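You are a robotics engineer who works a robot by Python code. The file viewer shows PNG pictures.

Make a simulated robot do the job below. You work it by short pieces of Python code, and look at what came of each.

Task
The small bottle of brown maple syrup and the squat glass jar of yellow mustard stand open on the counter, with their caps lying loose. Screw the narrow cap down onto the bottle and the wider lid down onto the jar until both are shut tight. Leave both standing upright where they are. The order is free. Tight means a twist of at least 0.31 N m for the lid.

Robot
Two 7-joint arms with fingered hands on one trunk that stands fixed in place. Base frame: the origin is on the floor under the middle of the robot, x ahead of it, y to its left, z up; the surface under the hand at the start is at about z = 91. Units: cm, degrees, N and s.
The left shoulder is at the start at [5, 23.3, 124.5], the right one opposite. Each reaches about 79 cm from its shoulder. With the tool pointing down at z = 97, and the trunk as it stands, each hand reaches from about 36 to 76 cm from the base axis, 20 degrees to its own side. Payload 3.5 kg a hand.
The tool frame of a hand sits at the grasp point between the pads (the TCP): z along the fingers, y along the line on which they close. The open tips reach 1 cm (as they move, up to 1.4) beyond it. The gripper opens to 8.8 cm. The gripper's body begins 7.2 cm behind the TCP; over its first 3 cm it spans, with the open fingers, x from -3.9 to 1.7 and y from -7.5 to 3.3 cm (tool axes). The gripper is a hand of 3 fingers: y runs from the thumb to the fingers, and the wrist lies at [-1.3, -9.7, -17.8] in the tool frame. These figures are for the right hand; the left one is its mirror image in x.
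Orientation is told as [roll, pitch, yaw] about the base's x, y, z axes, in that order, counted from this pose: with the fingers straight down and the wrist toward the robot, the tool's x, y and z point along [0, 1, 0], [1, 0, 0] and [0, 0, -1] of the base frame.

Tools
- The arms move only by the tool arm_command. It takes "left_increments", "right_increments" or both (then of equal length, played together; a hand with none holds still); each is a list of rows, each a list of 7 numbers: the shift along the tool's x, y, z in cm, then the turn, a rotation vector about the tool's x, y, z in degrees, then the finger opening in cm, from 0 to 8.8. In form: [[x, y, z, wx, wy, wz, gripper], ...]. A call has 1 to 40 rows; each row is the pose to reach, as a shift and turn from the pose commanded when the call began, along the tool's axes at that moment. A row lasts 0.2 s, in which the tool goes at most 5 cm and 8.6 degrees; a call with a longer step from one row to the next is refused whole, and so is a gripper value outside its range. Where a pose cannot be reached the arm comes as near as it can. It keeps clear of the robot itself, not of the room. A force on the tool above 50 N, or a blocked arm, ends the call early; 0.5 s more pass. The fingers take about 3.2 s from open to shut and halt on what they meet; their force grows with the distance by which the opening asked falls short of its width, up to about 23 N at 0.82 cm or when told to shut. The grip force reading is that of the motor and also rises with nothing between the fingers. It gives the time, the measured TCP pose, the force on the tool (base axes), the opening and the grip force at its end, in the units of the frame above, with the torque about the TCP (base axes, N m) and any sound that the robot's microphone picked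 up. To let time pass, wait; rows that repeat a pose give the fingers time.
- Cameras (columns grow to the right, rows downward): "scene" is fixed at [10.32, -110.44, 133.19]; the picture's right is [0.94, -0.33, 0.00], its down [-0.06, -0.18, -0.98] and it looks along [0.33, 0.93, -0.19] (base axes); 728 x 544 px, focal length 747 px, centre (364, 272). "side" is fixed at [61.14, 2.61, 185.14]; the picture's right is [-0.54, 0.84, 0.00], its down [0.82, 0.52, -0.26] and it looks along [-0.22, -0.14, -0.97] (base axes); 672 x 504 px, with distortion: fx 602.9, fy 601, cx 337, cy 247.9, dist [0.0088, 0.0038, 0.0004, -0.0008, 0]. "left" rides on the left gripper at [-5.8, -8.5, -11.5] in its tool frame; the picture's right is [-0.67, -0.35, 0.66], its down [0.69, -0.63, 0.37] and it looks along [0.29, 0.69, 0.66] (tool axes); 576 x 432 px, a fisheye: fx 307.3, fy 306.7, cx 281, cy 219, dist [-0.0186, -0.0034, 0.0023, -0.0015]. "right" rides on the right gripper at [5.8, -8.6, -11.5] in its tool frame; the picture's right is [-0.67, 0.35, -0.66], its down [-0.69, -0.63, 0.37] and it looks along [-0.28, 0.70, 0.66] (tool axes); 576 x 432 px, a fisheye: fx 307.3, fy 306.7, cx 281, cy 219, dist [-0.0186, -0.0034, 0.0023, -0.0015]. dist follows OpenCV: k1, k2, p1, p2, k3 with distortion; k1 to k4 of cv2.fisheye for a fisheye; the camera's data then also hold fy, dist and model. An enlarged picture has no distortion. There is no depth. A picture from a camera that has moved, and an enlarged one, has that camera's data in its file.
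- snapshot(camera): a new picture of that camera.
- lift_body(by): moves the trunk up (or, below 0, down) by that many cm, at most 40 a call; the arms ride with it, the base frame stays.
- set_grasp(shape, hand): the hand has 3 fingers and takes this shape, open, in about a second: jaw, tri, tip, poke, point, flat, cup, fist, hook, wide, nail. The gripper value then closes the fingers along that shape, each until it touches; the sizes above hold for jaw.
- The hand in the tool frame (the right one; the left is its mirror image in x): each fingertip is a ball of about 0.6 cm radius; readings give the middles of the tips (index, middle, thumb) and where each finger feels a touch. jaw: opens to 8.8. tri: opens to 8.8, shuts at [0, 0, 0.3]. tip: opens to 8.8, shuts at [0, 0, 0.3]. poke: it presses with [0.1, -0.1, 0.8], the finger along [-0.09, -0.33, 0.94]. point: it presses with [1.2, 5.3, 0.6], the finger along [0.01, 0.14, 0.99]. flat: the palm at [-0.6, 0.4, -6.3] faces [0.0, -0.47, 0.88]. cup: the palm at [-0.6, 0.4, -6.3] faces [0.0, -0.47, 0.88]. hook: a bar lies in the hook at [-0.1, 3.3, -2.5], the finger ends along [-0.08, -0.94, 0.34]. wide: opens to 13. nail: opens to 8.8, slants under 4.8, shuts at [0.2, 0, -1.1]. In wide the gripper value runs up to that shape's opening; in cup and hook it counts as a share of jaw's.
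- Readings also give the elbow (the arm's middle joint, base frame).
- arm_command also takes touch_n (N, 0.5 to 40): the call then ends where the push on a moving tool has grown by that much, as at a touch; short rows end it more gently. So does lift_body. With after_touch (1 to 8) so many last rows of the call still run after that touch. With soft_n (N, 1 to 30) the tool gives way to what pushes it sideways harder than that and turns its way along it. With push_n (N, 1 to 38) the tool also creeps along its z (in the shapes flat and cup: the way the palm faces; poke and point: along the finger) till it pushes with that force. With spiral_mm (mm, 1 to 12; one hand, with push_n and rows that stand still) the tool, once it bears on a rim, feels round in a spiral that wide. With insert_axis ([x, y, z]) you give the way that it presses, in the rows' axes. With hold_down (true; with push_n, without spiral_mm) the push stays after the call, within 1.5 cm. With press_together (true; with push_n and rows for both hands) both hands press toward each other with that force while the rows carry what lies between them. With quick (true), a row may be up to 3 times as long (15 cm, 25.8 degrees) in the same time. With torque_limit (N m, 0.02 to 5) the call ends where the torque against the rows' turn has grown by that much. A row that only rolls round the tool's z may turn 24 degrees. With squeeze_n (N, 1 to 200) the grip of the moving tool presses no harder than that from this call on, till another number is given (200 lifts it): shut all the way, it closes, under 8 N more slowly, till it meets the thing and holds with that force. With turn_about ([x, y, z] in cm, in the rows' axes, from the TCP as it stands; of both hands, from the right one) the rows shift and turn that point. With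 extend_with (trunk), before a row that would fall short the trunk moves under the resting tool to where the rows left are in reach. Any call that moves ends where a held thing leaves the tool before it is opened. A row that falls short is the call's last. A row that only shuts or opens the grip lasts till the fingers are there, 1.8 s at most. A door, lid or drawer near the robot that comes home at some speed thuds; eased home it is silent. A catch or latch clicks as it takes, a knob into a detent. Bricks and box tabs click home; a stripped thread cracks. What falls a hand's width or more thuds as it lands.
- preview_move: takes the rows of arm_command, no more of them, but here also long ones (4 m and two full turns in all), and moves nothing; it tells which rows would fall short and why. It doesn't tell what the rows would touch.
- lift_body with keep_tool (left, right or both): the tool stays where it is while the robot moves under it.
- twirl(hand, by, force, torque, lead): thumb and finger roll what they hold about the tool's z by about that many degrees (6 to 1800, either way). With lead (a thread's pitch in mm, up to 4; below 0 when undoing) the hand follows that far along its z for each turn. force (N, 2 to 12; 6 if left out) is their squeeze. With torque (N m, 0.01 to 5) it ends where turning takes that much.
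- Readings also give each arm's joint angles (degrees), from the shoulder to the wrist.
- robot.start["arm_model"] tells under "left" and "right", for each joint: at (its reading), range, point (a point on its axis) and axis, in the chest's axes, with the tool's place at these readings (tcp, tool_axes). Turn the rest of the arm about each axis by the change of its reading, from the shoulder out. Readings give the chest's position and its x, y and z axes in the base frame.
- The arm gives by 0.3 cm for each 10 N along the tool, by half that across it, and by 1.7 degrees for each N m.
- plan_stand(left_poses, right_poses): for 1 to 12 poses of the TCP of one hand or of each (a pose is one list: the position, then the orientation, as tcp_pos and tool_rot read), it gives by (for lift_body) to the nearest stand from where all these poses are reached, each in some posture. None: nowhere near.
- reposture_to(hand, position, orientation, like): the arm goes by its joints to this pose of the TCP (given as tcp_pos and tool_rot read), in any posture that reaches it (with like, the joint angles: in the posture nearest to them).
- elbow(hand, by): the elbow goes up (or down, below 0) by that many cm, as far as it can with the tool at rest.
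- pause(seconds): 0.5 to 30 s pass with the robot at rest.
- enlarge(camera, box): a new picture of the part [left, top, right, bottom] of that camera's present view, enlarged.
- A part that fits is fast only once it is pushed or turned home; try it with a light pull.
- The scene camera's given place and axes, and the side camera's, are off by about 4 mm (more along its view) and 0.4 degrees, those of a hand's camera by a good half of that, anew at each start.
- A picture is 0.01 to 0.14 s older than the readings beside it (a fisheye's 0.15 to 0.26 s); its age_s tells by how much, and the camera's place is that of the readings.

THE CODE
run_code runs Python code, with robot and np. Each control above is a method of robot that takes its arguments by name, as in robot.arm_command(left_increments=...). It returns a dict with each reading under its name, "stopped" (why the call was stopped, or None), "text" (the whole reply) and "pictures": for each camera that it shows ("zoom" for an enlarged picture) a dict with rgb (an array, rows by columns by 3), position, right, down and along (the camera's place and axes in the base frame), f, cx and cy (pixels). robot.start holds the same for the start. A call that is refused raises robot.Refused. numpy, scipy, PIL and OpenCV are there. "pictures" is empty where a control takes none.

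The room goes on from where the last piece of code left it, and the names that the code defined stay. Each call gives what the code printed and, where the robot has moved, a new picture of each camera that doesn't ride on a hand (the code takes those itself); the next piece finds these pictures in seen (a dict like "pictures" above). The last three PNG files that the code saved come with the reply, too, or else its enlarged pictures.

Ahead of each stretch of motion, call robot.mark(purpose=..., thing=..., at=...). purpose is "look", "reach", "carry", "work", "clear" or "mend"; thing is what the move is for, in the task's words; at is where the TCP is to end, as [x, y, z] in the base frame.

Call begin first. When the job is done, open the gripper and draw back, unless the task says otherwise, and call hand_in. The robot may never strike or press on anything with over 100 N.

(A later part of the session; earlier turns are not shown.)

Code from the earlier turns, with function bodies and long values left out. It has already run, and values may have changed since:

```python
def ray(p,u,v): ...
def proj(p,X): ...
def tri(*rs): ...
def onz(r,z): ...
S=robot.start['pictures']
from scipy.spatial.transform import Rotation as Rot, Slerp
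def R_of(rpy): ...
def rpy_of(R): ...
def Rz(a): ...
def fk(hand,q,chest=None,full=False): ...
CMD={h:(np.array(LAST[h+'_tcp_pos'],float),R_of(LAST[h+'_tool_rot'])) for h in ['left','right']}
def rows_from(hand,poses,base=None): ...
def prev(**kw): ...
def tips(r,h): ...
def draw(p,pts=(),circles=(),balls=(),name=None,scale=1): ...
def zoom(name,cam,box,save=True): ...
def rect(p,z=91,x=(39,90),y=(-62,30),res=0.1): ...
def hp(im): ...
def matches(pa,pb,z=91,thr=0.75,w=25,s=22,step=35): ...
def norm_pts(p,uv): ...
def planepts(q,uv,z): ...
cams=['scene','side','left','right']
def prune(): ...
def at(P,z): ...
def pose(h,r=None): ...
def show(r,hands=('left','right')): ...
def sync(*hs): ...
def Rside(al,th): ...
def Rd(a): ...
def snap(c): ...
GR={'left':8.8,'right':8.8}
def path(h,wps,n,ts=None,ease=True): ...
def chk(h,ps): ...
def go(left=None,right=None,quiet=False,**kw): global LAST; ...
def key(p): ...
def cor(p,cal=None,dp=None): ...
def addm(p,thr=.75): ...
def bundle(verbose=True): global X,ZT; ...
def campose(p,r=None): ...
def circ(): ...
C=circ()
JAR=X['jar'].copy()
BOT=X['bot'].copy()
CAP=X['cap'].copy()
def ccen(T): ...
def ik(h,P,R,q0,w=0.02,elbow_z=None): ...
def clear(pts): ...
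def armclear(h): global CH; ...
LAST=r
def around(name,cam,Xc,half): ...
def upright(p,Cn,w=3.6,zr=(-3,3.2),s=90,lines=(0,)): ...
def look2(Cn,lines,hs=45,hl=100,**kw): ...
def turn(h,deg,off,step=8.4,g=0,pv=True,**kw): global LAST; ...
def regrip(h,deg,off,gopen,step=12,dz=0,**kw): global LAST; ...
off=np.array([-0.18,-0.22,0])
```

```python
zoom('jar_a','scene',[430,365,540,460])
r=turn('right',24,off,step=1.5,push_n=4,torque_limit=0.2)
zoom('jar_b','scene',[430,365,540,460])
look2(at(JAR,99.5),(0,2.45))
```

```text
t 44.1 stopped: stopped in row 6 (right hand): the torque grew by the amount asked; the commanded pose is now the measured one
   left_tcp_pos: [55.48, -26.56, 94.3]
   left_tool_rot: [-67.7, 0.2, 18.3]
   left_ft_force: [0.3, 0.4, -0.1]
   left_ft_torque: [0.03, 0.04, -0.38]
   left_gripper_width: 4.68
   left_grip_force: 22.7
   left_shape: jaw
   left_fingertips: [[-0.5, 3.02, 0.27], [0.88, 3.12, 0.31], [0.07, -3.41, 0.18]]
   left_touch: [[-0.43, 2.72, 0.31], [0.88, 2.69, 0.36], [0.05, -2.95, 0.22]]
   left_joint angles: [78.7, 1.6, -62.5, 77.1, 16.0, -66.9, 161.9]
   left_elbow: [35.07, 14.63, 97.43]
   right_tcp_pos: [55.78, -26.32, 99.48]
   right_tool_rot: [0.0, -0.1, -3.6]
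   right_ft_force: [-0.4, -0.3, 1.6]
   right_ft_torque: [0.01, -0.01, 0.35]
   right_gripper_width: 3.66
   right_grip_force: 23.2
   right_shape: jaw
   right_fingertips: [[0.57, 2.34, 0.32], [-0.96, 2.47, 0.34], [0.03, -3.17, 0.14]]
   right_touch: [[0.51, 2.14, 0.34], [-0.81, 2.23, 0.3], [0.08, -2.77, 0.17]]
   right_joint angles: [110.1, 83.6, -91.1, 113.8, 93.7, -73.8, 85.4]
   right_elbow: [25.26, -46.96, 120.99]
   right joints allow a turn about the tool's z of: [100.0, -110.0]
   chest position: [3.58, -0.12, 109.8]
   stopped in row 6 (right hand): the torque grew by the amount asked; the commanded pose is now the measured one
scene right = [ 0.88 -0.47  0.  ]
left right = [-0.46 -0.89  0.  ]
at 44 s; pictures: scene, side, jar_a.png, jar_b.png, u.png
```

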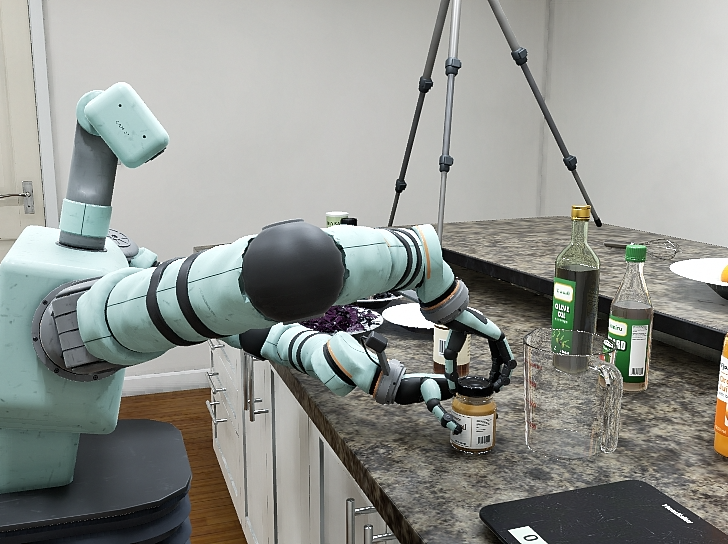

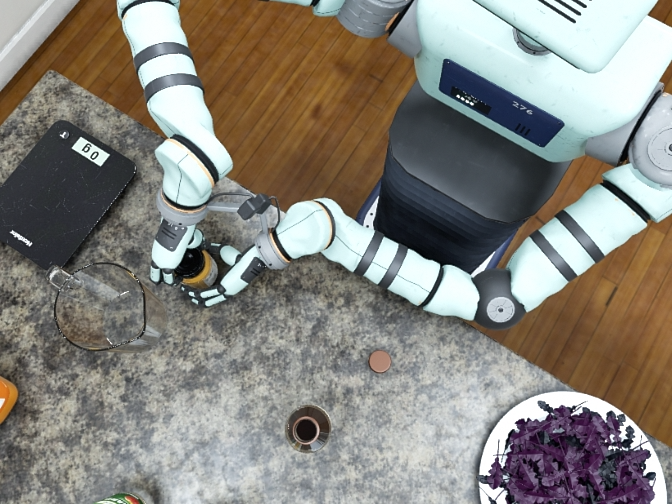

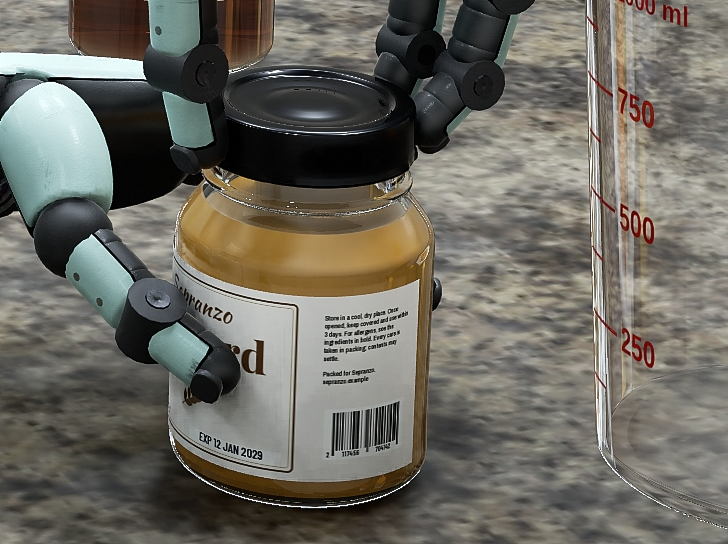

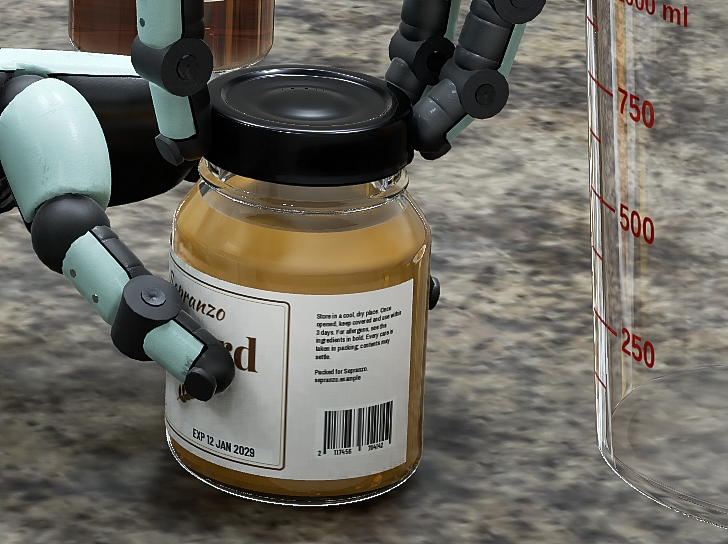

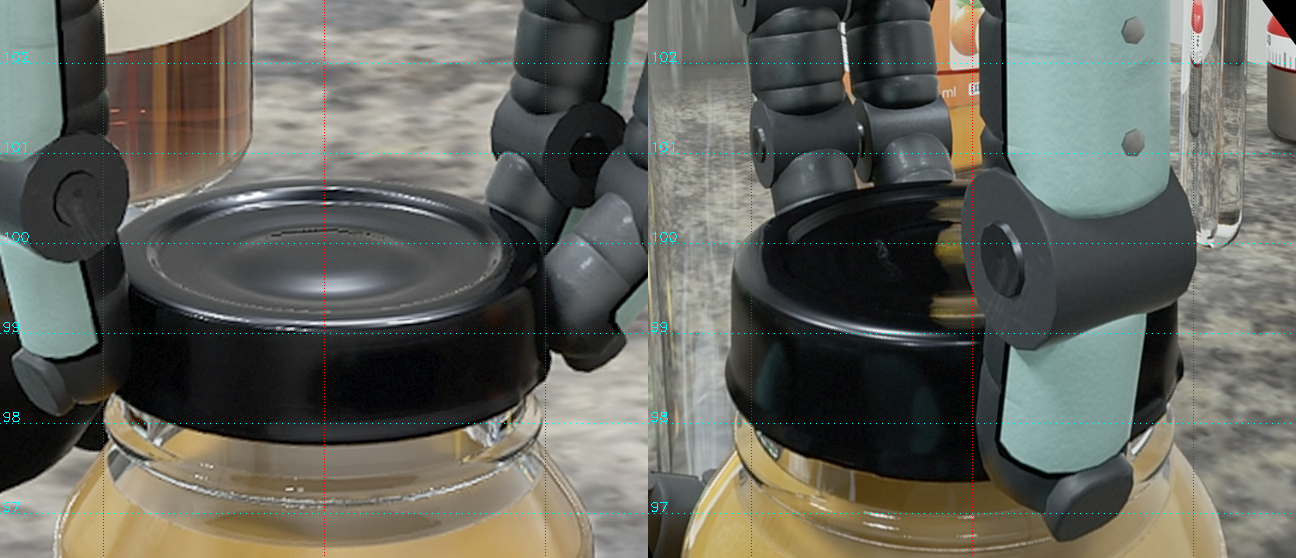

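```python
r=turn('right',7,off,step=1.0,push_n=4,torque_limit=0.13)
zoom('jar_b','scene',[430,365,540,460]);
```

```text
t 46.9 stopped: None
   left_tcp_pos: [55.46, -26.57, 94.29]
   left_tool_rot: [-67.6, 0.2, 18.1]
   left_ft_force: [0.3, -0.4, 0.0]
   left_ft_torque: [-0.01, 0.02, -0.49]
   left_gripper_width: 4.63
   left_grip_force: 23.3
   left_shape: jaw
   left_fingertips: [[-0.5, 3.02, 0.27], [0.88, 3.12, 0.31], [0.07, -3.41, 0.18]]
   left_touch: [[-0.51, 2.71, 0.28], [0.84, 2.63, 0.3], [0.16, -2.94, 0.23]]
   left_joint angles: [78.7, 1.7, -62.5, 77.1, 15.9, -66.6, 161.8]
   left_elbow: [35.38, 14.72, 97.56]
   right_tcp_pos: [55.77, -26.4, 99.5]
   right_tool_rot: [0.1, 0.0, -10.2]
   right_ft_force: [-0.1, 0.1, 4.9]
   right_ft_torque: [-0.03, -0.06, 0.48]
   right_gripper_width: 3.65
   right_grip_force: 22.6
   right_shape: jaw
   right_fingertips: [[0.57, 2.34, 0.32], [-0.96, 2.47, 0.34], [0.05, -3.1, 0.14]]
   right_touch: [[0.59, 2.06, 0.29], [-0.83, 2.19, 0.41], [0.06, -2.77, 0.22]]
   right_joint angles: [111.3, 82.1, -92.1, 114.0, 93.7, -78.7, 95.0]
   right_elbow: [26.1, -46.74, 121.1]
   right joints allow a turn about the tool's z of: [90.0, -120.0]
   chest position: [3.44, -0.15, 109.82]
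at 47 s; pictures: scene, side, jar_b.png
```

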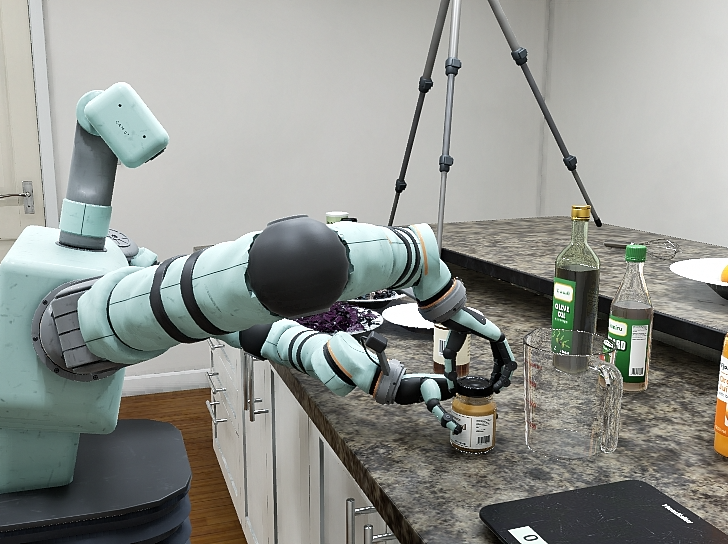

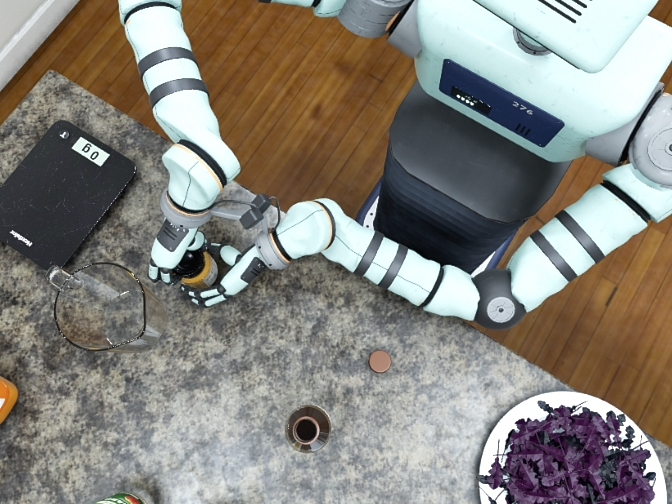

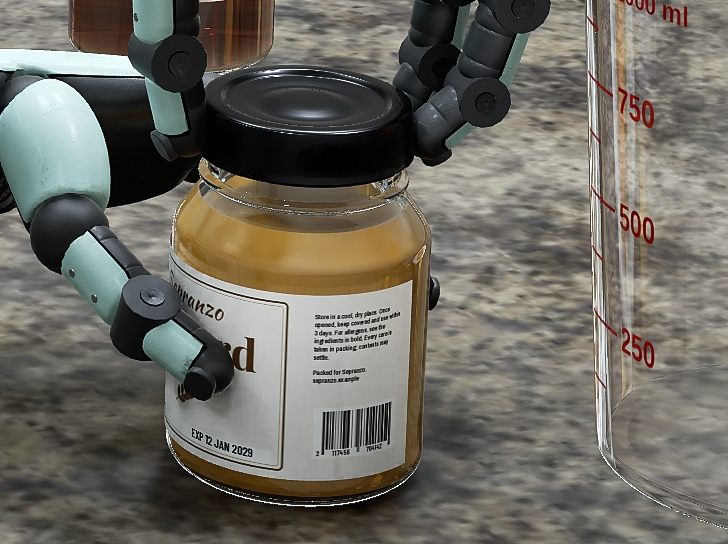

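```python
sync('left','right')
Pr,Rr_=CMD['right'];Pl,Rl=CMD['left']
GR['right']=6.0;GR['left']=8.8
pr=[(Pr,Rr_,6.0)]+path('right',[(Pr+[-0.1,0,1.6],Rr_,6.0),([53,-25.5,106],Rd(5),6.0)],7,ts=[.35,1])
pl=[(Pl,Rl,0)]+[(Pl,Rl,8.8)]*7+path('left',[(Pl-8*Rl[:,2],Rl,8.8)],5)
pr+=[pr[-1]]*(len(pl)-len(pr))
print(chk('right',pr),chk('left',pl));pv=prev(left=pl,right=pr)
if 'every row' in pv['text']:
    robot.mark(purpose='clear',thing='jar of mustard',at=[53,-25.5,106])
    r=go(left=pl,right=pr);print(armclear('left'))
    zoom('jar_b','scene',[430,365,540,460]);
```

```text
[1.72 4.45] [2.13 0.  ]
every row is in reach
left fingertips at the last pose, as now bent (base frame): [[56.1, -19.0, 97.7], [56.1, -18.5, 96.4], [50.0, -20.8, 97.2]]
right fingertips at the last pose, as now bent (base frame): [[55.3, -24.6, 105.5], [55.5, -26.1, 105.5], [49.9, -25.6, 105.6]]
t 51.1 stopped: None
   left_tcp_pos: [52.96, -19.66, 97.5]
   left_tool_rot: [-67.7, 0.2, 19.0]
   left_ft_force: [-0.3, 0.1, -0.2]
   left_ft_torque: [0.01, 0.02, 0.0]
   left_gripper_width: 8.67
   left_grip_force: 0.2
   left_shape: jaw
   left_fingertips: [[-0.53, 4.67, 0.25], [0.98, 5.05, 0.19], [-0.01, -5.06, 0.02]]
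   left_joint angles: [72.9, 12.5, -58.4, 99.6, 23.1, -80.1, 160.8]
   left_elbow: [35.95, 21.12, 95.88]
   right_tcp_pos: [53.01, -25.31, 105.74]
   right_tool_rot: [0.0, 0.3, 4.0]
   right_ft_force: [-0.3, 0.2, -0.4]
   right_ft_torque: [0.01, 0.02, -0.01]
   right_gripper_width: 6.02
   right_grip_force: 0.0
   right_shape: jaw
   right_fingertips: [[0.48, 3.55, 0.4], [-0.85, 3.56, 0.38], [-0.03, -3.76, 0.14]]
   right_joint angles: [115.7, 87.8, -86.0, 115.5, 106.6, -78.8, 75.4]
   right_elbow: [23.08, -47.72, 122.29]
   left joints allow a turn about the tool's z of: [80.0, -40.0]
   right joints allow a turn about the tool's z of: [100.0, -90.0]
   chest position: [3.46, -0.13, 109.77]
6.01
at 51 s; pictures: scene, side, jar_b.png
```

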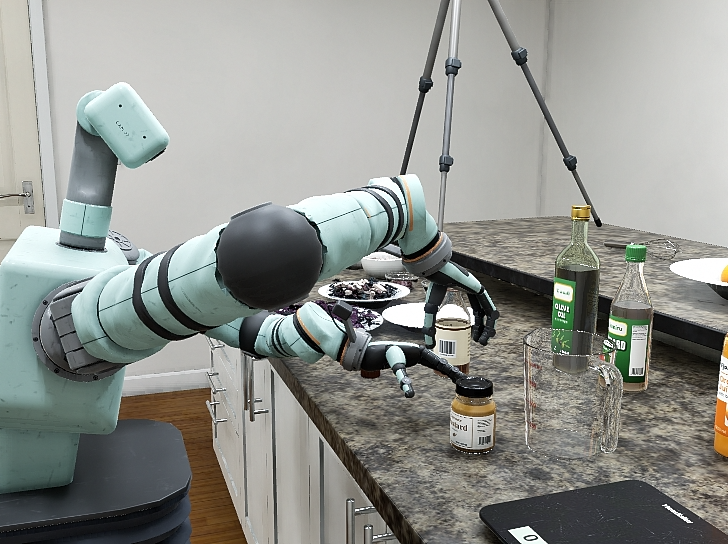

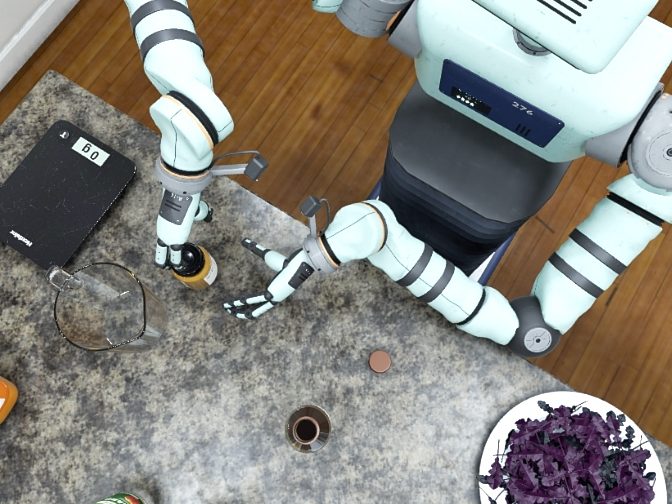

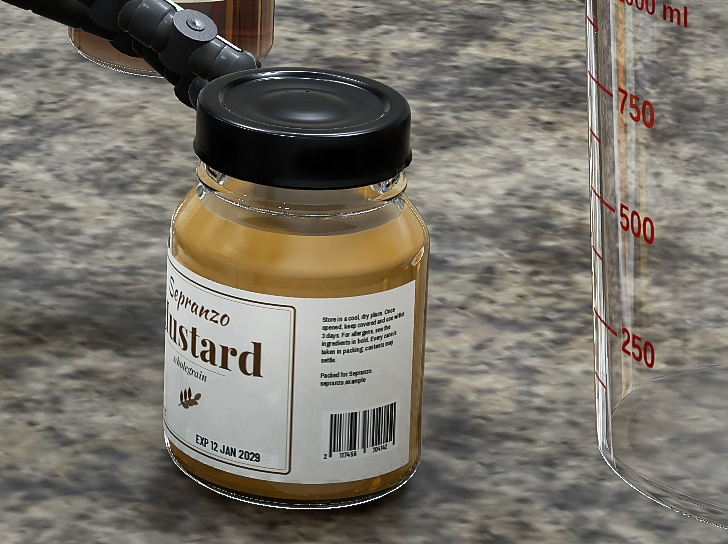

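```python
RB=Rside(-72,22);HB=at(BOT,98.3)+0.15*RB[:,1]
preB=HB-19*RB[:,2];print(preB)
for h in('left','right'): CMD[h]=((pose(h)[0]+campose(snap(h))[0])/2,pose(h)[1])
Y0=66
offc=np.array([-0.2,-0.2,0]);gc=CAP-Rd(Y0)@offc
pl=path('left',[([51.5,-8,103],RB,8.8),([53,7,105.5],RB,8.8),(preB,RB,8.8)],15)
pr=[(*CMD['right'],6.0)]*2+path('right',[([51,-4,102.5],Rd(50),5.6),(at(gc,95.2),Rd(Y0),5.4)],16)
pl+=[pl[-1]]*(len(pr)-len(pl))
print(chk('right',pr),chk('left',pl));pv=prev(left=pl,right=pr)
def simu(h,ps,q=None):
    q=np.array(LAST[h+'_joint angles']) if q is None else q
    for P,R,g in ps:
        q,e,pts=ik(h,P,R,q);print(h,P,q.round(0),round(e,2),pts[3],clear(pts))
    return q
q=simu('left',pl[::2]+[(HB-s*RB[:,2],RB,0) for s in(14,9,4,0)])
q=simu('right',pr[::3]+[(at(gc,92.1),Rd(Y0),0),(at(BOT,108),Rd(Y0),0)])
Rr=[(np.array([51,-14,104]),Rd(40),5),(at(gc,92.1),Rd(Y0),5),(at(gc,105),Rd(Y0),5),(at(BOT,111),Rd(Y0),5)]+[(at(BOT,108),Rd(a),5) for a in range(85,-70,-5)]
Ll=[(preB,RB,8.8)]*4+[(HB,RB,8.8)]*(len(Rr)-4)
prev(left=Ll,right=Rr);
```

```text
[ 60.46  18.18 105.42]
[2.89 5.81] [3.83 0.3 ]
every row is in reach
left fingertips at the last pose, as now bent (base frame): [[65.2, 19.2, 105.7], [65.3, 19.8, 104.3], [55.8, 16.6, 105.3]]
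right fingertips at the last pose, as now bent (base frame): [[52.8, 8.7, 94.7], [54.1, 8.1, 94.8], [50.3, 1.8, 95.0]]
left [ 52.94 -19.18  97.67] [ 73.  13. -58. 100.  23. -80. 161.] 0.0 [35.9  21.38 95.95] 6.0
left [ 52.2  -15.74  99.75] [ 72.  19. -55. 108.  28. -84. 160.] 0.0 [36.09 24.42 96.18] 6.1
left [ 51.52  -9.3  102.63] [ 70.  30. -50. 120.  37. -86. 158.] 0.0 [35.78 30.38 97.26] 7.19
left [ 51.77  -2.08 104.39] [ 66.  43. -44. 128.  44. -80. 154.] 0.0 [33.76 37.42 99.01] 9.75
left [ 52.7    5.29 105.45] [ 60.  58. -36. 131.  50. -68. 146.] 0.0 [ 29.68  44.15 101.42] 13.93
left [ 55.06  11.85 105.49] [ 55.  70. -32. 126.  55. -51. 135.] 0.0 [ 25.49  48.4  103.99] 16.74
left [ 58.96  16.65 105.45] [ 55.  75. -33. 116.  64. -38. 119.] 0.0 [ 24.25  49.55 105.96] 17.73
left [ 60.46  18.18 105.42] [ 56.  75. -35. 111.  69. -34. 112.] 0.0 [ 24.28  49.6  106.52] 17.87
left [ 60.46  18.18 105.42] [ 56.  75. -35. 111.  69. -34. 112.] 0.0 [ 24.28  49.6  106.52] 17.87
left [ 61.89  13.77 103.54] [ 58.  65. -36. 109.  60. -40. 118.] 0.0 [ 27.48  46.74 103.21] 14.27
left [ 63.32   9.36 101.67] [ 60.  56. -38. 106.  53. -45. 121.] 0.0 [ 30.16  43.26 100.52] 11.2
left [64.76  4.95 99.8 ] [ 62.  46. -40. 101.  46. -47. 123.] 0.0 [32.27 39.38 98.43] 8.66
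left [65.9   1.42 98.3 ] [ 64.  39. -42.  95.  42. -47. 124.] 0.0 [33.59 36.08 97.18] 7.06
right [ 53.12 -25.35 105.73] [115.  87. -86. 115. 106. -78.  75.] 0.0 [ 23.47 -47.72 122.25] 32.47
right [ 52.83 -23.87 105.72] [115.  86. -86. 115. 106. -77.  74.] 0.0 [ 23.98 -47.39 122.33] 32.48
right [ 51.74 -16.77 105.2 ] [114.  79. -83. 116. 107. -73.  67.] 0.0 [ 27.07 -45.21 122.37] 31.96
right [ 51.1   -8.81 103.76] [112.  68. -80. 113. 107. -67.  54.] 0.0 [ 31.39 -41.49 121.34] 30.51
right [ 51.08  -1.42 101.3 ] [108.  56. -77. 106. 108. -63.  41.] 0.0 [ 35.48 -36.58 119.01] 28.03
right [51.77  4.2  96.33] [103.  44. -77.  97. 106. -59.  29.] 0.0 [ 38.21 -31.81 115.17] 23.07
right [51.97  5.27 92.1 ] [ 99.  40. -78.  94. 101. -56.  26.] 0.0 [ 38.76 -30.75 112.47] 18.83
right [ 65.76   1.37 108.  ] [111.  26. -61.  37. 130. -89.  -4.] 0.0 [ 38.95 -21.5  117.68] 26.63
right hand would fall short: row 5, 6, 31, 32, 33, 34, 35 (row 5: the arm is stretched; short by 1.4 cm and 10.0 degrees; no clear posture reaches the last pose from here; it does with the tool turned by [13.0, -27.0, 0.0] degrees about the base axes; with extend_with the robot looks for a place from which the rows are in reach)
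left fingertips at the last pose, as now bent (base frame): [[70.6, 2.4, 98.6], [70.8, 3.1, 97.2], [61.3, -0.2, 98.2]]
right fingertips at the last pose, as now bent (base frame): [[67.6, -1.7, 107.7], [66.3, -2.3, 107.7], [64.0, 4.7, 107.8]]
at 51 s; pictures: scene, side
```

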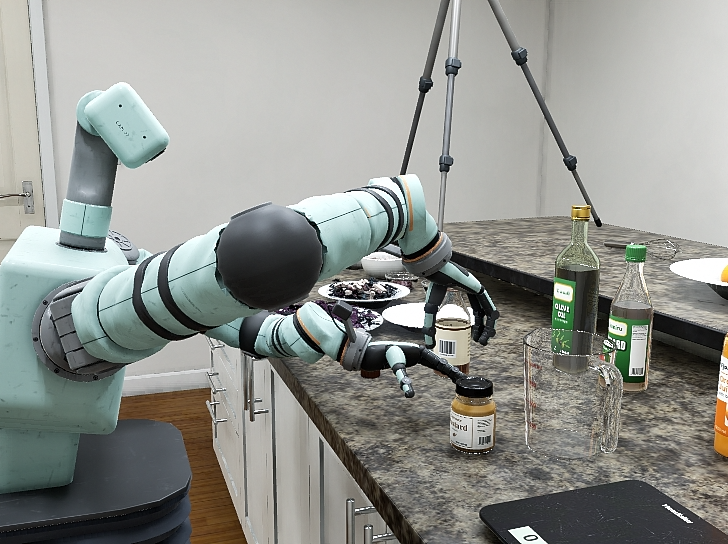

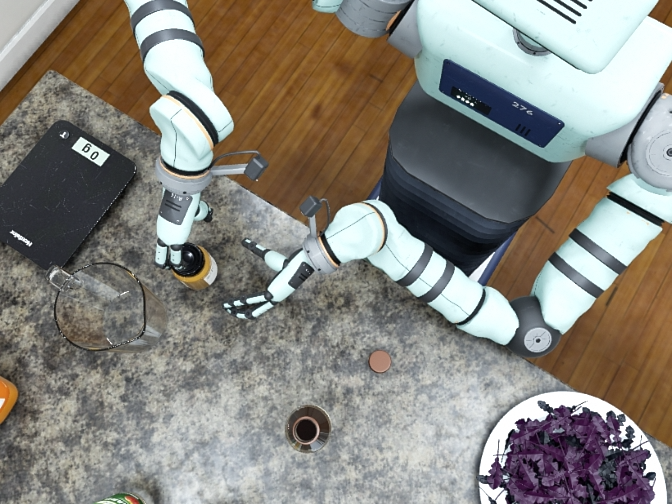

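```python
RB=Rside(-72,28);HB=at(BOT,98.5)+0.15*RB[:,1]
preB=HB-19*RB[:,2];print(preB)
pl=path('left',[([51.5,-8,103.5],Rside(-72,25),8.8),([53,7,107],RB,8.8),(preB,RB,8.8)],15)
pl+=[pl[-1]]*(len(pr)-len(pl))
print(chk('right',pr),chk('left',pl));pv=prev(left=pl,right=pr)
if 'every row' in pv['text']:
    robot.mark(purpose='reach',thing='narrow cap',at=list(map(float,at(gc,92.3))))
    r=go(left=pl,right=pr);print(armclear('left'))
    S7={c:snap(c) for c in cams};print(campose(S7['right'])[0],gc)
    draw(cor(around('r7','right',at(CAP,93.5),90)),circles=C[:2],balls=[(x,.6) for x in tips(LAST,'right')],name='r',scale=1.5);draw(cor(S7['left']),circles=C,name='l',scale=2);
    draw(cor(around('s7','scene',at(CAP,93.5),45)),circles=C[:2],balls=[(x,.6) for x in tips(LAST,'right')],name='s');
PL=np.array([onz(ray(cor(S['side']),u,v),94) for u,v in [(480,470),(492,433),(520,403),(560,392),(620,412),(660,470)]]);print(PL)
```

```text
[ 60.72  17.38 107.42]
[2.89 5.81] [3.84 0.81]
every row is in reach
left fingertips at the last pose, as now bent (base frame): [[65.5, 18.4, 107.7], [65.5, 19.1, 106.3], [56.1, 15.8, 107.3]]
right fingertips at the last pose, as now bent (base frame): [[52.8, 8.7, 94.7], [54.1, 8.1, 94.8], [50.3, 1.8, 95.0]]
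t 55.7 stopped: None
   left_tcp_pos: [61.03, 17.61, 107.27]
   left_tool_rot: [-62.4, 0.0, 17.8]
   left_ft_force: [0.4, -0.1, 0.7]
   left_ft_torque: [0.03, -0.01, 0.02]
   left_gripper_width: 8.67
   left_grip_force: 0.1
   left_shape: jaw
   left_fingertips: [[-0.53, 4.67, 0.25], [0.98, 5.05, 0.19], [-0.01, -5.06, 0.02]]
   left_joint angles: [51.3, 52.3, -8.2, 110.0, 78.7, -72.1, 103.4]
   left_elbow: [28.23, 43.97, 97.4]
   right_tcp_pos: [51.88, 5.29, 95.36]
   right_tool_rot: [-0.6, 0.4, 65.9]
   right_ft_force: [-0.1, -0.3, 0.4]
   right_ft_torque: [0.01, 0.02, 0.0]
   right_gripper_width: 5.47
   right_grip_force: 0.0
   right_shape: jaw
   right_fingertips: [[0.5, 3.29, 0.35], [-0.86, 3.31, 0.41], [-0.05, -3.4, 0.23]]
   right_joint angles: [103.4, 42.1, -78.3, 95.7, 105.3, -58.4, 27.8]
   right_elbow: [38.42, -30.84, 115.07]
   left joints allow a turn about the tool's z of: [140.0, -100.0]
   right joints allow a turn about the tool's z of: [120.0, -90.0]
   chest position: [3.54, 0.08, 109.77]
11.78
[52.01  5.22 95.21] [51.97  5.27 92.49]
[[57.64 24.98 94.  ]
 [52.29 24.01 94.  ]
 [46.39 25.46 94.  ]
 [41.84 29.68 94.  ]
 [39.7  38.33 94.  ]
 [43.9  46.54 94.  ]]
at 56 s; pictures: scene, side, r.png, l.png, s.png
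```

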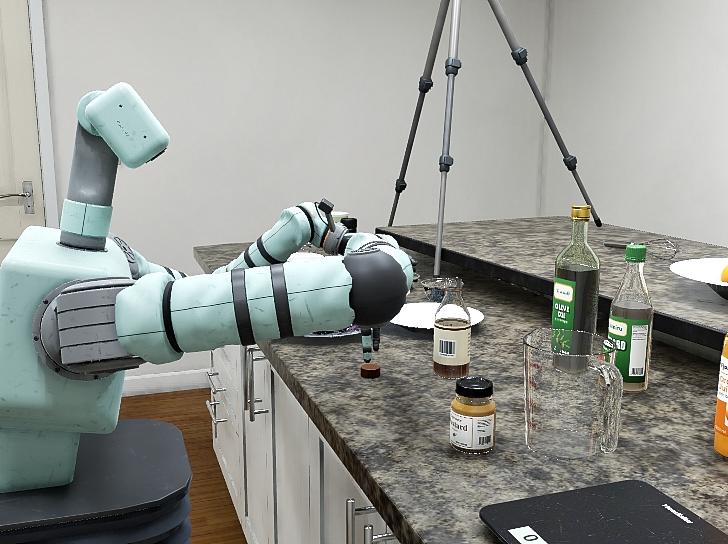

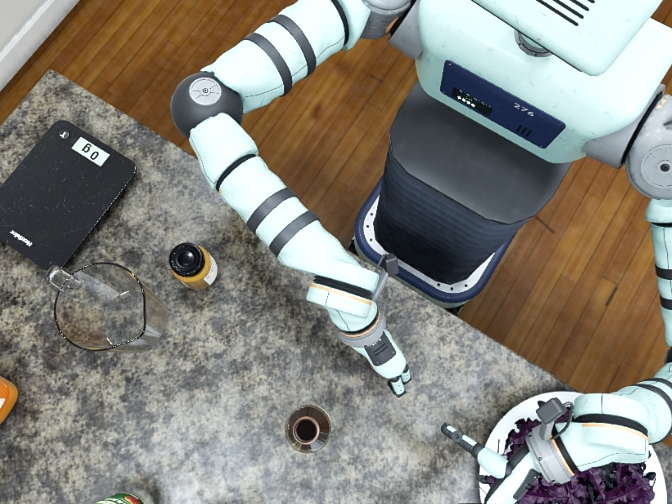

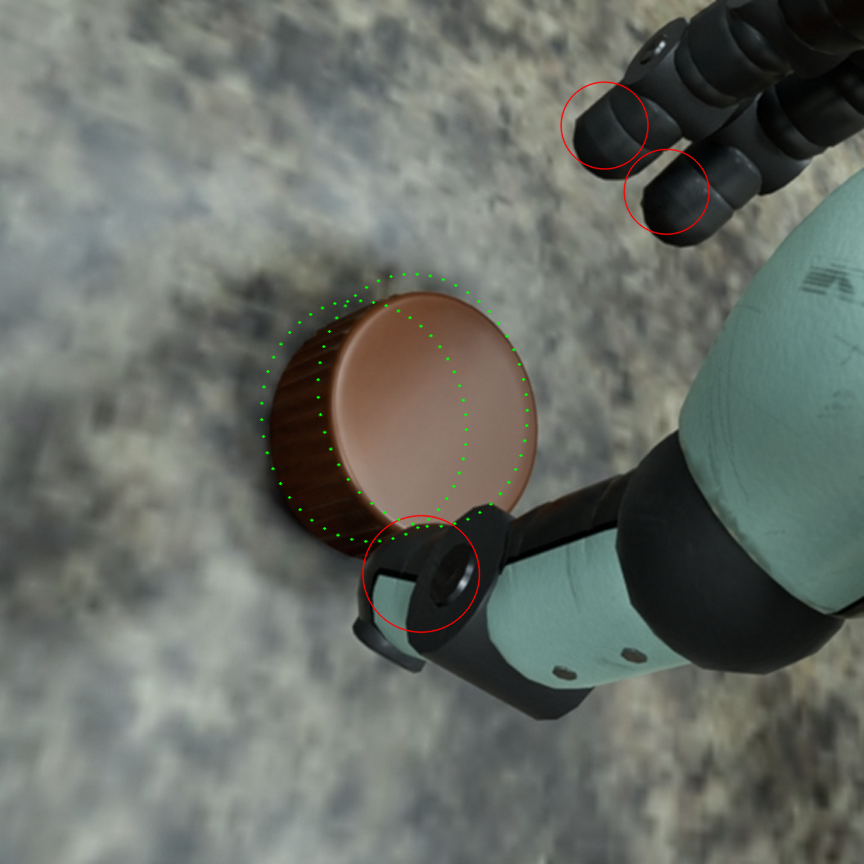

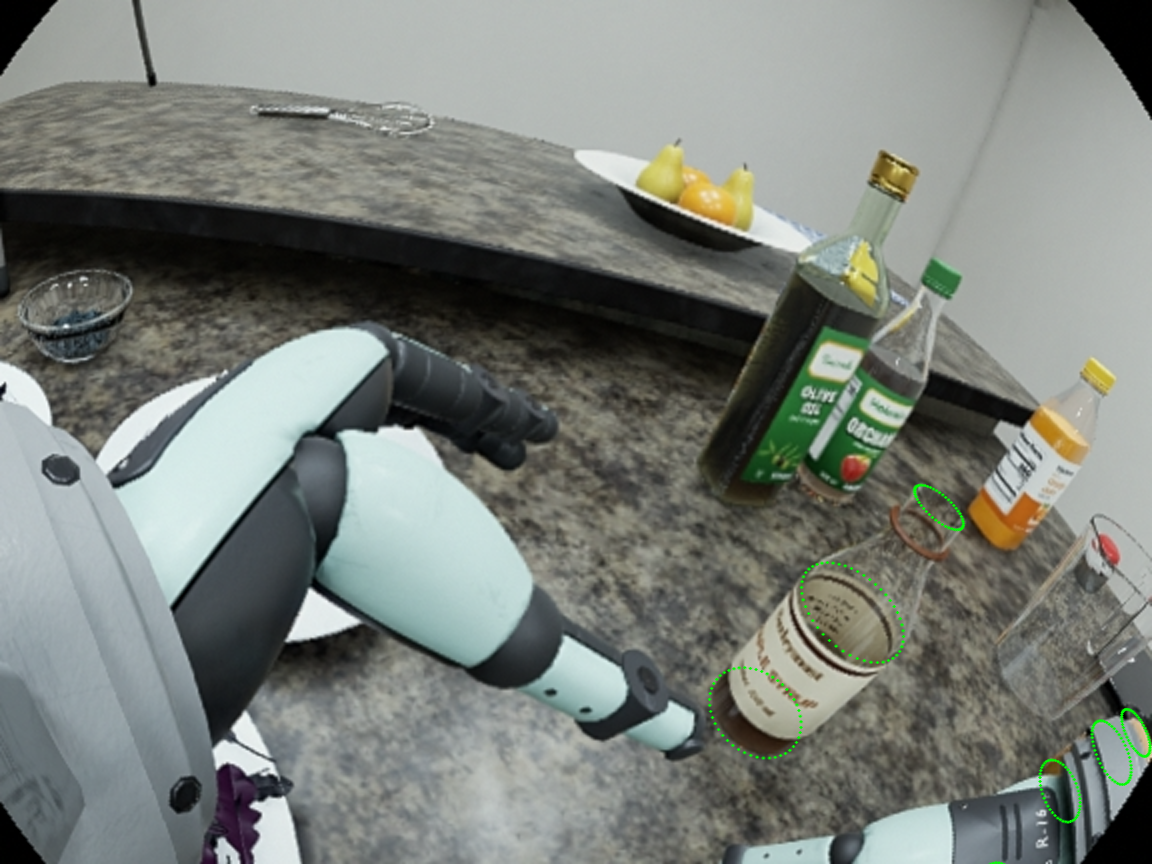

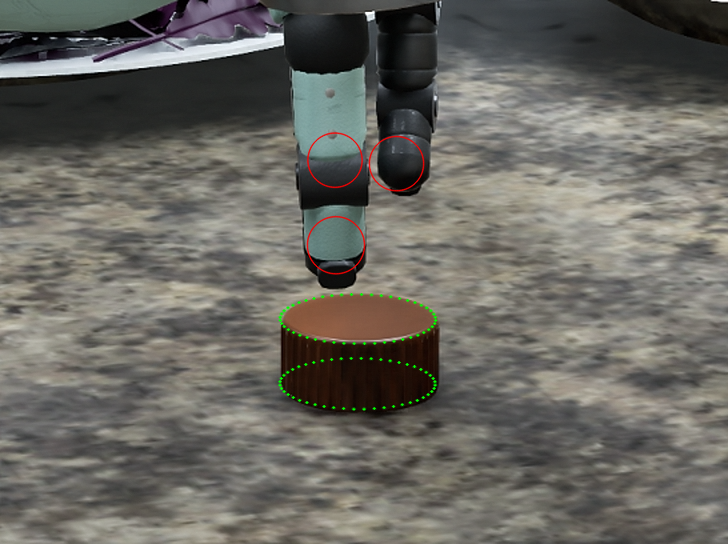

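```python
def camR(p):
    h=p['cam'];A0=np.array([S[h]['right'],S[h]['down'],S[h]['along']]).T;A=np.array([p['right'],p['down'],p['along']]).T
    return Rot.from_matrix(A@A0.T@pose(h,robot.start)[1]).as_matrix()
def best(h):
    p=snap(h);P=(pose(h)[0]+campose(p)[0])/2;R=Rot.from_matrix([pose(h)[1],camR(p)]).mean().as_matrix();return P,R
print(rpy_of(camR(S7['right'])))
CMD['right']=best('right');print(CMD['right'][0],rpy_of(CMD['right'][1]))
T=at(gc+[0.02,-0.05,0],92.3);R=Rd(Y0)
ps=path('right',[(T,R,5.0)],6)+[(T,R,g) for g in (4.4,3.8,0,0)]
r=go(right=ps,squeeze_n=14,quiet=True);show(r,['right']);print(best('right')[0],ccen(LAST['right_fingertips']))
draw(cor(around('r7','right',at(CAP,92.5),80)),circles=C[:2],name='r',scale=1.5)
draw(cor(around('s7','scene',at(CAP,92.5),45)),circles=C[:2],name='s');
```

```text
[-0.64  0.3  66.05]
[51.95  5.26 95.29] [-0.62  0.35 65.97]
t 59.3 stopped: None
   right_tcp_pos: [51.84, 5.28, 92.07]
   right_tool_rot: [0.0, -0.1, 65.9]
   right_ft_force: [1.0, -1.0, -0.1]
   right_mean force: [-0.24, 0.21, -0.03]
   right_ft_torque: [0.03, 0.01, 0.01]
   right_gripper_width: 2.75
   right_grip_force: 14.1
   right_shape: jaw
   right_fingertips: [[0.47, 1.89, 0.35], [-0.9, 1.94, 0.24], [-0.02, -2.09, 0.16]]
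   right_touch: [[0.47, 1.52, 0.29], [-0.85, 1.48, 0.37], [-0.14, -1.66, 0.17]]
   right_joint angles: [99.7, 41.3, -79.1, 95.9, 100.9, -55.4, 27.3]
   right_elbow: [38.66, -30.91, 113.0]
   right joints allow a turn about the tool's z of: [120.0, -100.0]
   chest position: [3.54, 0.09, 109.77]
[51.86  5.27 92.01] (array([-0.29, -0.04]), np.float64(2.0701343171100155))
at 59 s; pictures: scene, side, r.png, s.png
```

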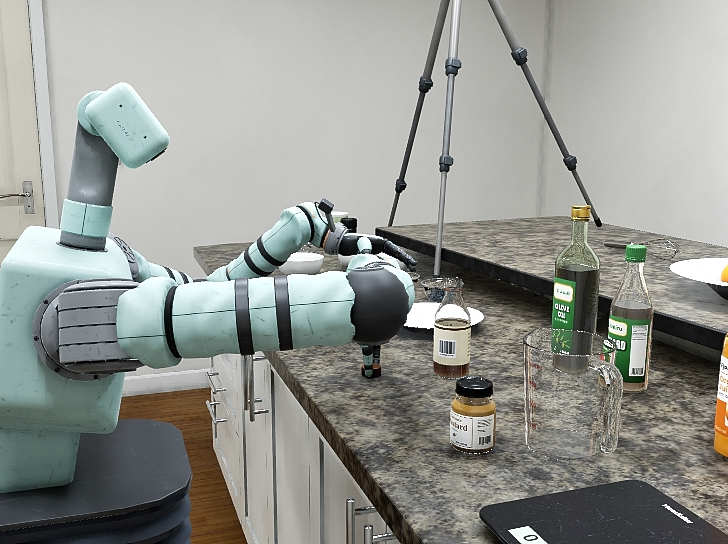

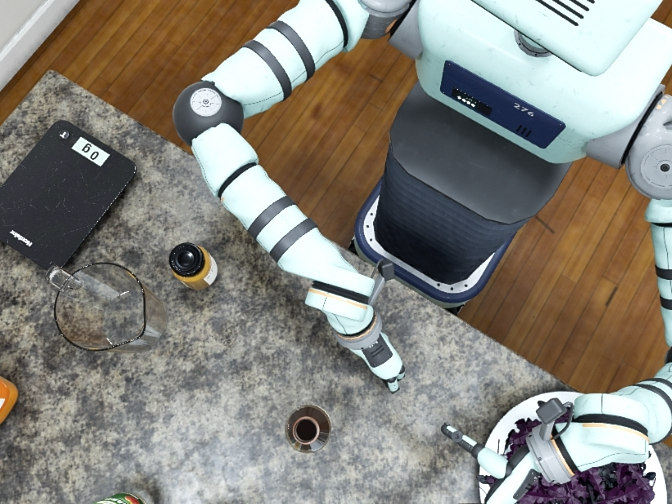

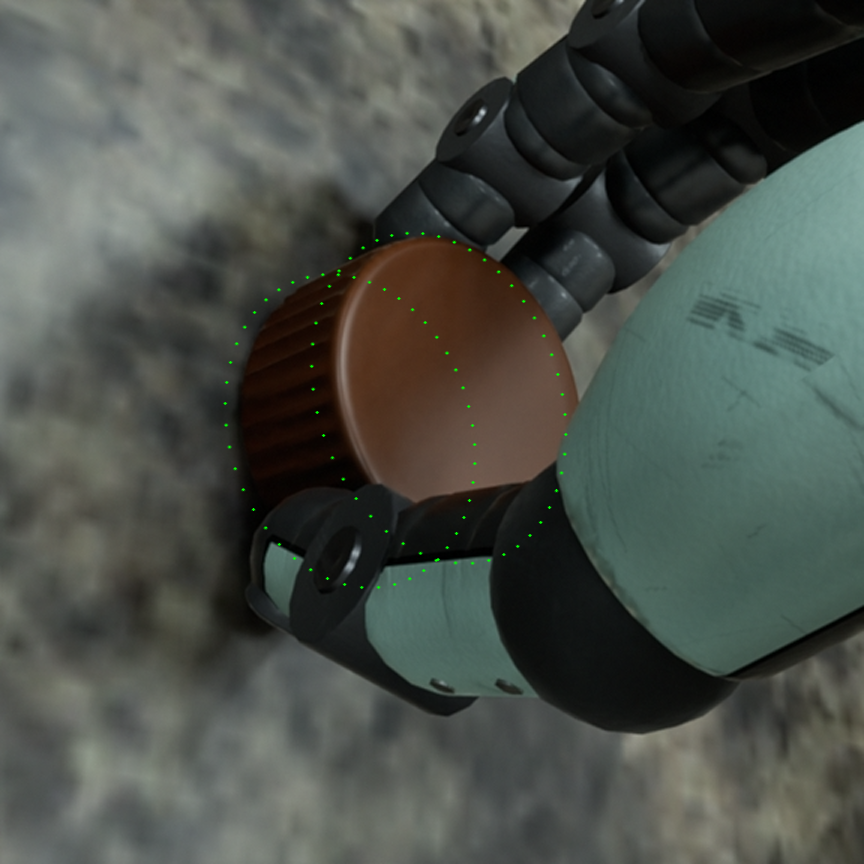

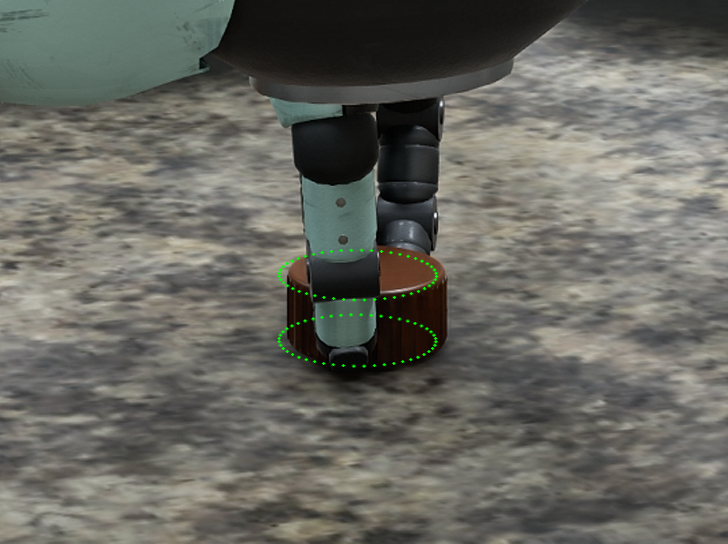

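```python
def plclear(pts):
    m=[]
    for a,b in [(pts[3],pts[4]),(pts[4],pts[5])]:
        for t in np.linspace(0,1,10):
            p=a+(b-a)*t;m.append(np.hypot(max(0,np.hypot(p[0]-52.6,p[1]-37)-13),max(0,p[2]-94.5)))
    return round(min(m),2)
armclear('left');q0=np.array(LAST['left_joint angles']);print(plclear(fk('left',q0,full=True)[2]))
for ez in [None,103,107,111]:
    q1,e,pts=ik('left',*pose('left'),q0,elbow_z=ez)
    q,e,pts=ik('left',HB,RB,q1);print(ez,q.round(),round(e,2),pts[3],clear(pts),plclear(pts))
```

```text
9.26
None [ 58.  26. -24.  95.  48. -65. 106.] 0.0 [32.88 31.19 92.5 ] 3.84 3.49
103 [ 63.  34. -34.  95.  48. -59. 115.] 0.0 [33.88 34.14 95.69] 6.11 3.58
107 [ 67.  39. -42.  95.  47. -55. 121.] 0.0 [34.5  35.73 98.25] 8.12 5.04
111 [ 72.  44. -51.  96.  46. -50. 129.] 0.0 [ 35.1   36.98 101.26] 10.66 7.33
at 59 s; pictures: none, as the robot has not moved
```

```python
robot.mark(purpose='reach',thing='bottle of maple syrup',at=list(map(float,HB)))
r=robot.elbow(hand='left',by=16);LAST=r;show(r,['left'])
armclear('left');q0=np.array(LAST['left_joint angles']);q,e,pts=ik('left',HB,RB,q0);print(pts[3],clear(pts),plclear(pts))
for h in('left','right'): CMD[h]=best(h)
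offc=np.array([-0.31,-0.05,0]);R=Rd(Y0);T=at(BOT,110.0)-R@offc
pr=path('right',[([53,5,101],R,0),([58.5,3.4,110],R,0),(T,R,0)],14)
pl=[(*CMD['left'],8.8)]*9+path('left',[(HB-6*RB[:,2],RB,8.8)],8)
pr+=[pr[-1]]*(len(pl)-len(pr))
print(chk('right',pr),chk('left',pl));pv=prev(left=pl,right=pr)
if 'every row' in pv['text'] and plclear(pts)>6.5:
    robot.mark(purpose='carry',thing='narrow cap',at=list(map(float,at(T,108))))
    r=go(left=pl,right=pr);print(armclear('left'))
    q0=np.array(LAST['left_joint angles']);q,e,pts=ik('left',HB,RB,q0);print(pts[3],clear(pts),plclear(pts))
    draw(cor(snap('left')),circles=C[7:],name='l',scale=2);
```

```text
t 60.8 stopped: None
   left_tcp_pos: [61.02, 17.65, 107.26]
   left_tool_rot: [-62.3, 0.0, 17.9]
   left_ft_force: [-0.6, -0.2, 0.4]
   left_ft_torque: [0.03, -0.01, 0.01]
   left_gripper_width: 8.67
   left_grip_force: 0.1
   left_shape: jaw
   left_fingertips: [[-0.53, 4.67, 0.25], [0.98, 5.05, 0.19], [-0.01, -5.06, 0.02]]
   left_joint angles: [76.7, 82.2, -55.6, 111.4, 72.5, -33.2, 116.1]
   left_elbow: [24.77, 49.09, 113.06]
   chest position: [3.51, 0.04, 109.76]
[ 35.37  37.45 103.14] 12.3 8.89
[3.09 0.05] [2.17 0.08]
every row is in reach
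left fingertips at the last pose, as now bent (base frame): [[68.7, 7.2, 101.7], [68.8, 8.0, 100.4], [59.4, 4.6, 101.4]]
right fingertips at the last pose, as now bent (base frame): [[65.9, 3.2, 109.8], [67.2, 2.8, 109.8], [64.7, -0.5, 109.9]]
t 65.2 stopped: None
   left_tcp_pos: [64.06, 6.3, 101.48]
   left_tool_rot: [-61.7, 0.3, 18.1]
   left_ft_force: [0.5, -0.5, 0.9]
   left_ft_torque: [-0.02, 0.01, -0.04]
   left_gripper_width: 8.67
   left_grip_force: 0.0
   left_shape: jaw
   left_fingertips: [[-0.53, 4.67, 0.25], [0.98, 5.05, 0.19], [-0.01, -5.06, 0.02]]
   left_joint angles: [76.1, 58.5, -56.0, 104.9, 51.5, -46.8, 133.5]
   left_elbow: [32.72, 42.26, 106.82]
   right_tcp_pos: [65.58, 1.39, 110.01]
   right_tool_rot: [0.4, 0.1, 66.0]
   right_ft_force: [-0.5, 0.6, 0.5]
   right_ft_torque: [0.01, -0.01, 0.01]
   right_gripper_width: 2.69
   right_grip_force: 14.2
   right_shape: jaw
   right_fingertips: [[0.47, 1.89, 0.35], [-0.9, 1.94, 0.24], [0.0, -2.15, 0.23]]
   right_touch: [[0.41, 1.42, 0.31], [-0.95, 1.5, 0.32], [-0.13, -1.78, 0.19]]
   right_joint angles: [114.8, 26.3, -64.7, 35.0, 136.1, -90.4, -4.0]
   right_elbow: [38.4, -21.22, 119.45]
   left joints allow a turn about the tool's z of: [360.0, -100.0]
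   right joints allow a turn about the tool's z of: [100.0, 0.0]
   chest position: [3.69, 0.06, 109.87]
16.02
[ 35.56  37.63 103.62] 12.71 9.28
at 65 s; pictures: scene, side, l.png
```

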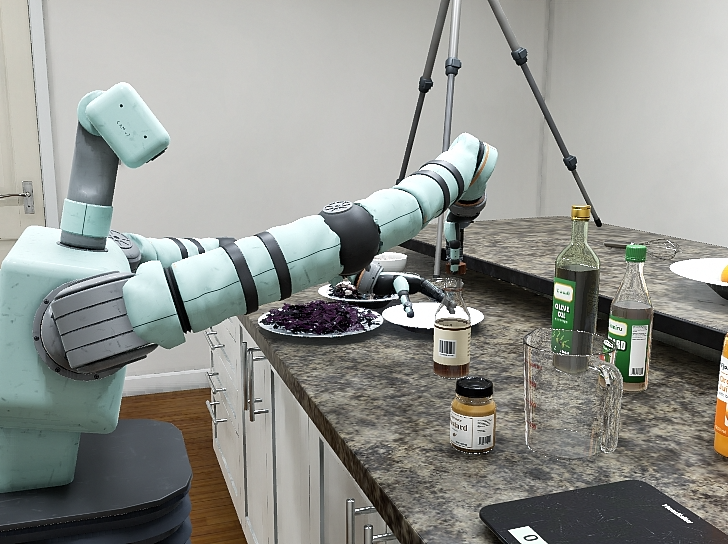

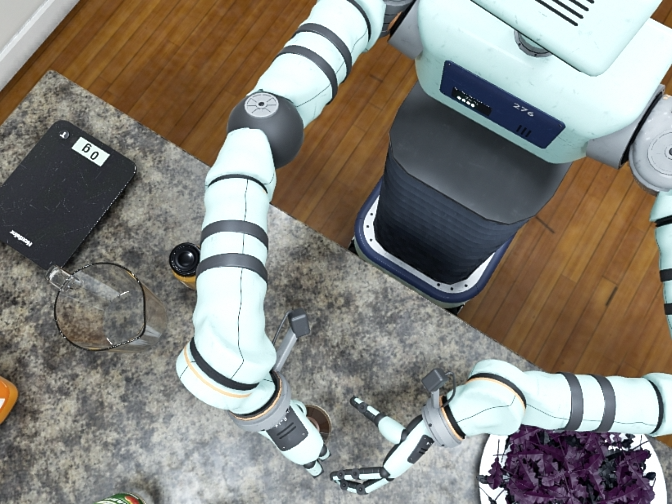

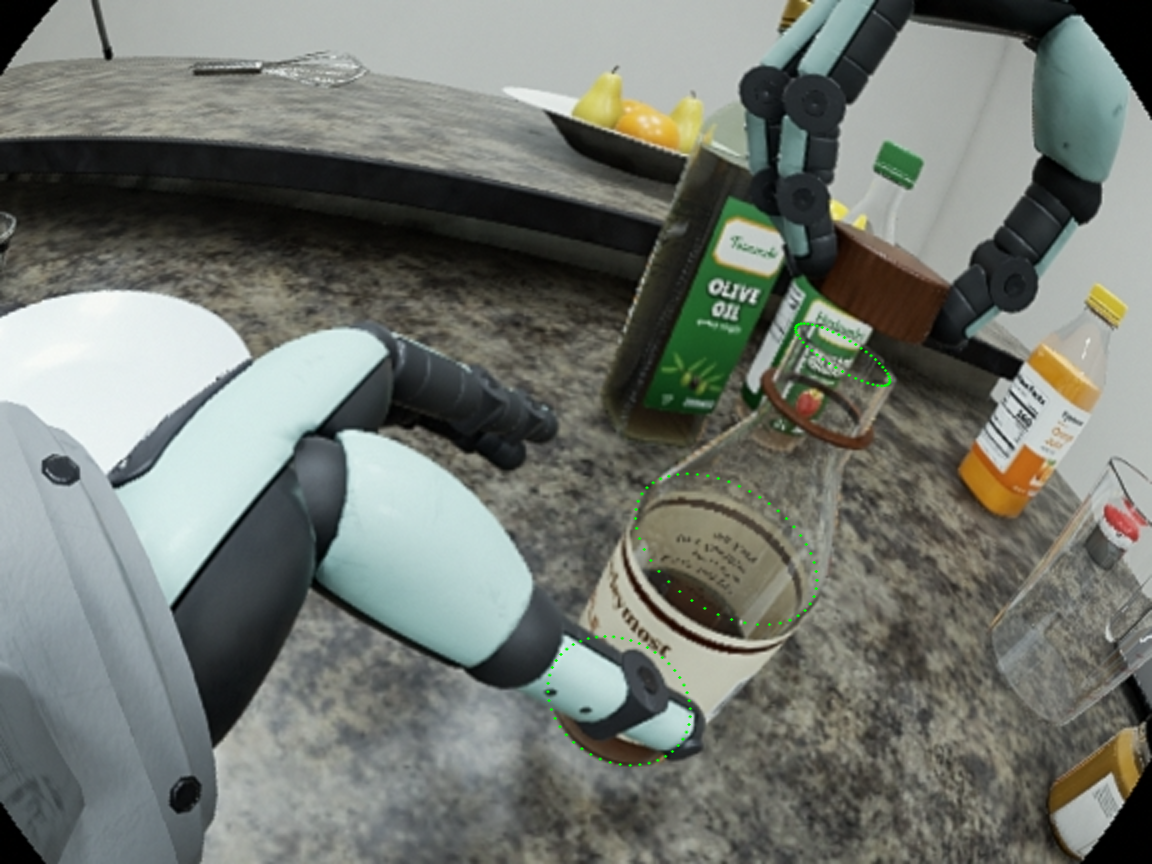

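```python
CMD['left']=best('left')
HB=at(BOT,98.3)+0.15*RB[:,1]-0.1*RB[:,2]
robot.mark(purpose='reach',thing='bottle of maple syrup',at=list(map(float,HB)))
ps=path('left',[(HB,RB,8.2)],7)+[(HB,RB,g) for g in [7.7,7.2,6.7,6.3,0,0]]
r=go(left=ps,quiet=True);show(r,['left']);print(armclear('left'),HB,best('left')[0])
draw(cor(snap('left')),circles=C[7:],name='l',scale=2)
draw(cor(zoom('s','scene',[370,255,540,385],0)),circles=C[7:],name='s')
look2(at(BOT,108),(0,1.68),hs=40,hl=80,w=3,zr=(-3,3),s=110)
```

```text
t 70.3 stopped: None
   left_tcp_pos: [65.98, 1.46, 98.22]
   left_tool_rot: [-61.9, -0.1, 18.1]
   left_ft_force: [1.5, -0.1, 0.5]
   left_mean force: [0.01, -0.42, 0.06]
   left_ft_torque: [0.01, -0.01, -0.04]
   left_gripper_width: 4.89
   left_grip_force: 22.9
   left_shape: jaw
   left_fingertips: [[-0.46, 3.15, 0.23], [1.01, 3.37, 0.26], [0.02, -3.45, 0.2]]
   left_touch: [[-0.6, 2.9, 0.2], [0.85, 3.0, 0.36], [0.04, -3.12, -0.04]]
   left_joint angles: [75.9, 47.5, -57.6, 96.6, 43.5, -46.8, 135.3]
   left_elbow: [35.07, 37.48, 103.97]
   left joints allow a turn about the tool's z of: [130.0, -100.0]
   chest position: [3.61, 0.05, 109.9]
12.87 [65.88  1.51 98.35] [66.02  1.53 98.19]
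scene right = [ 0.9  -0.44  0.  ]
left right = [-0.41 -0.91  0.  ]
at 70 s; pictures: scene, side, l.png, s.png, u.png
```

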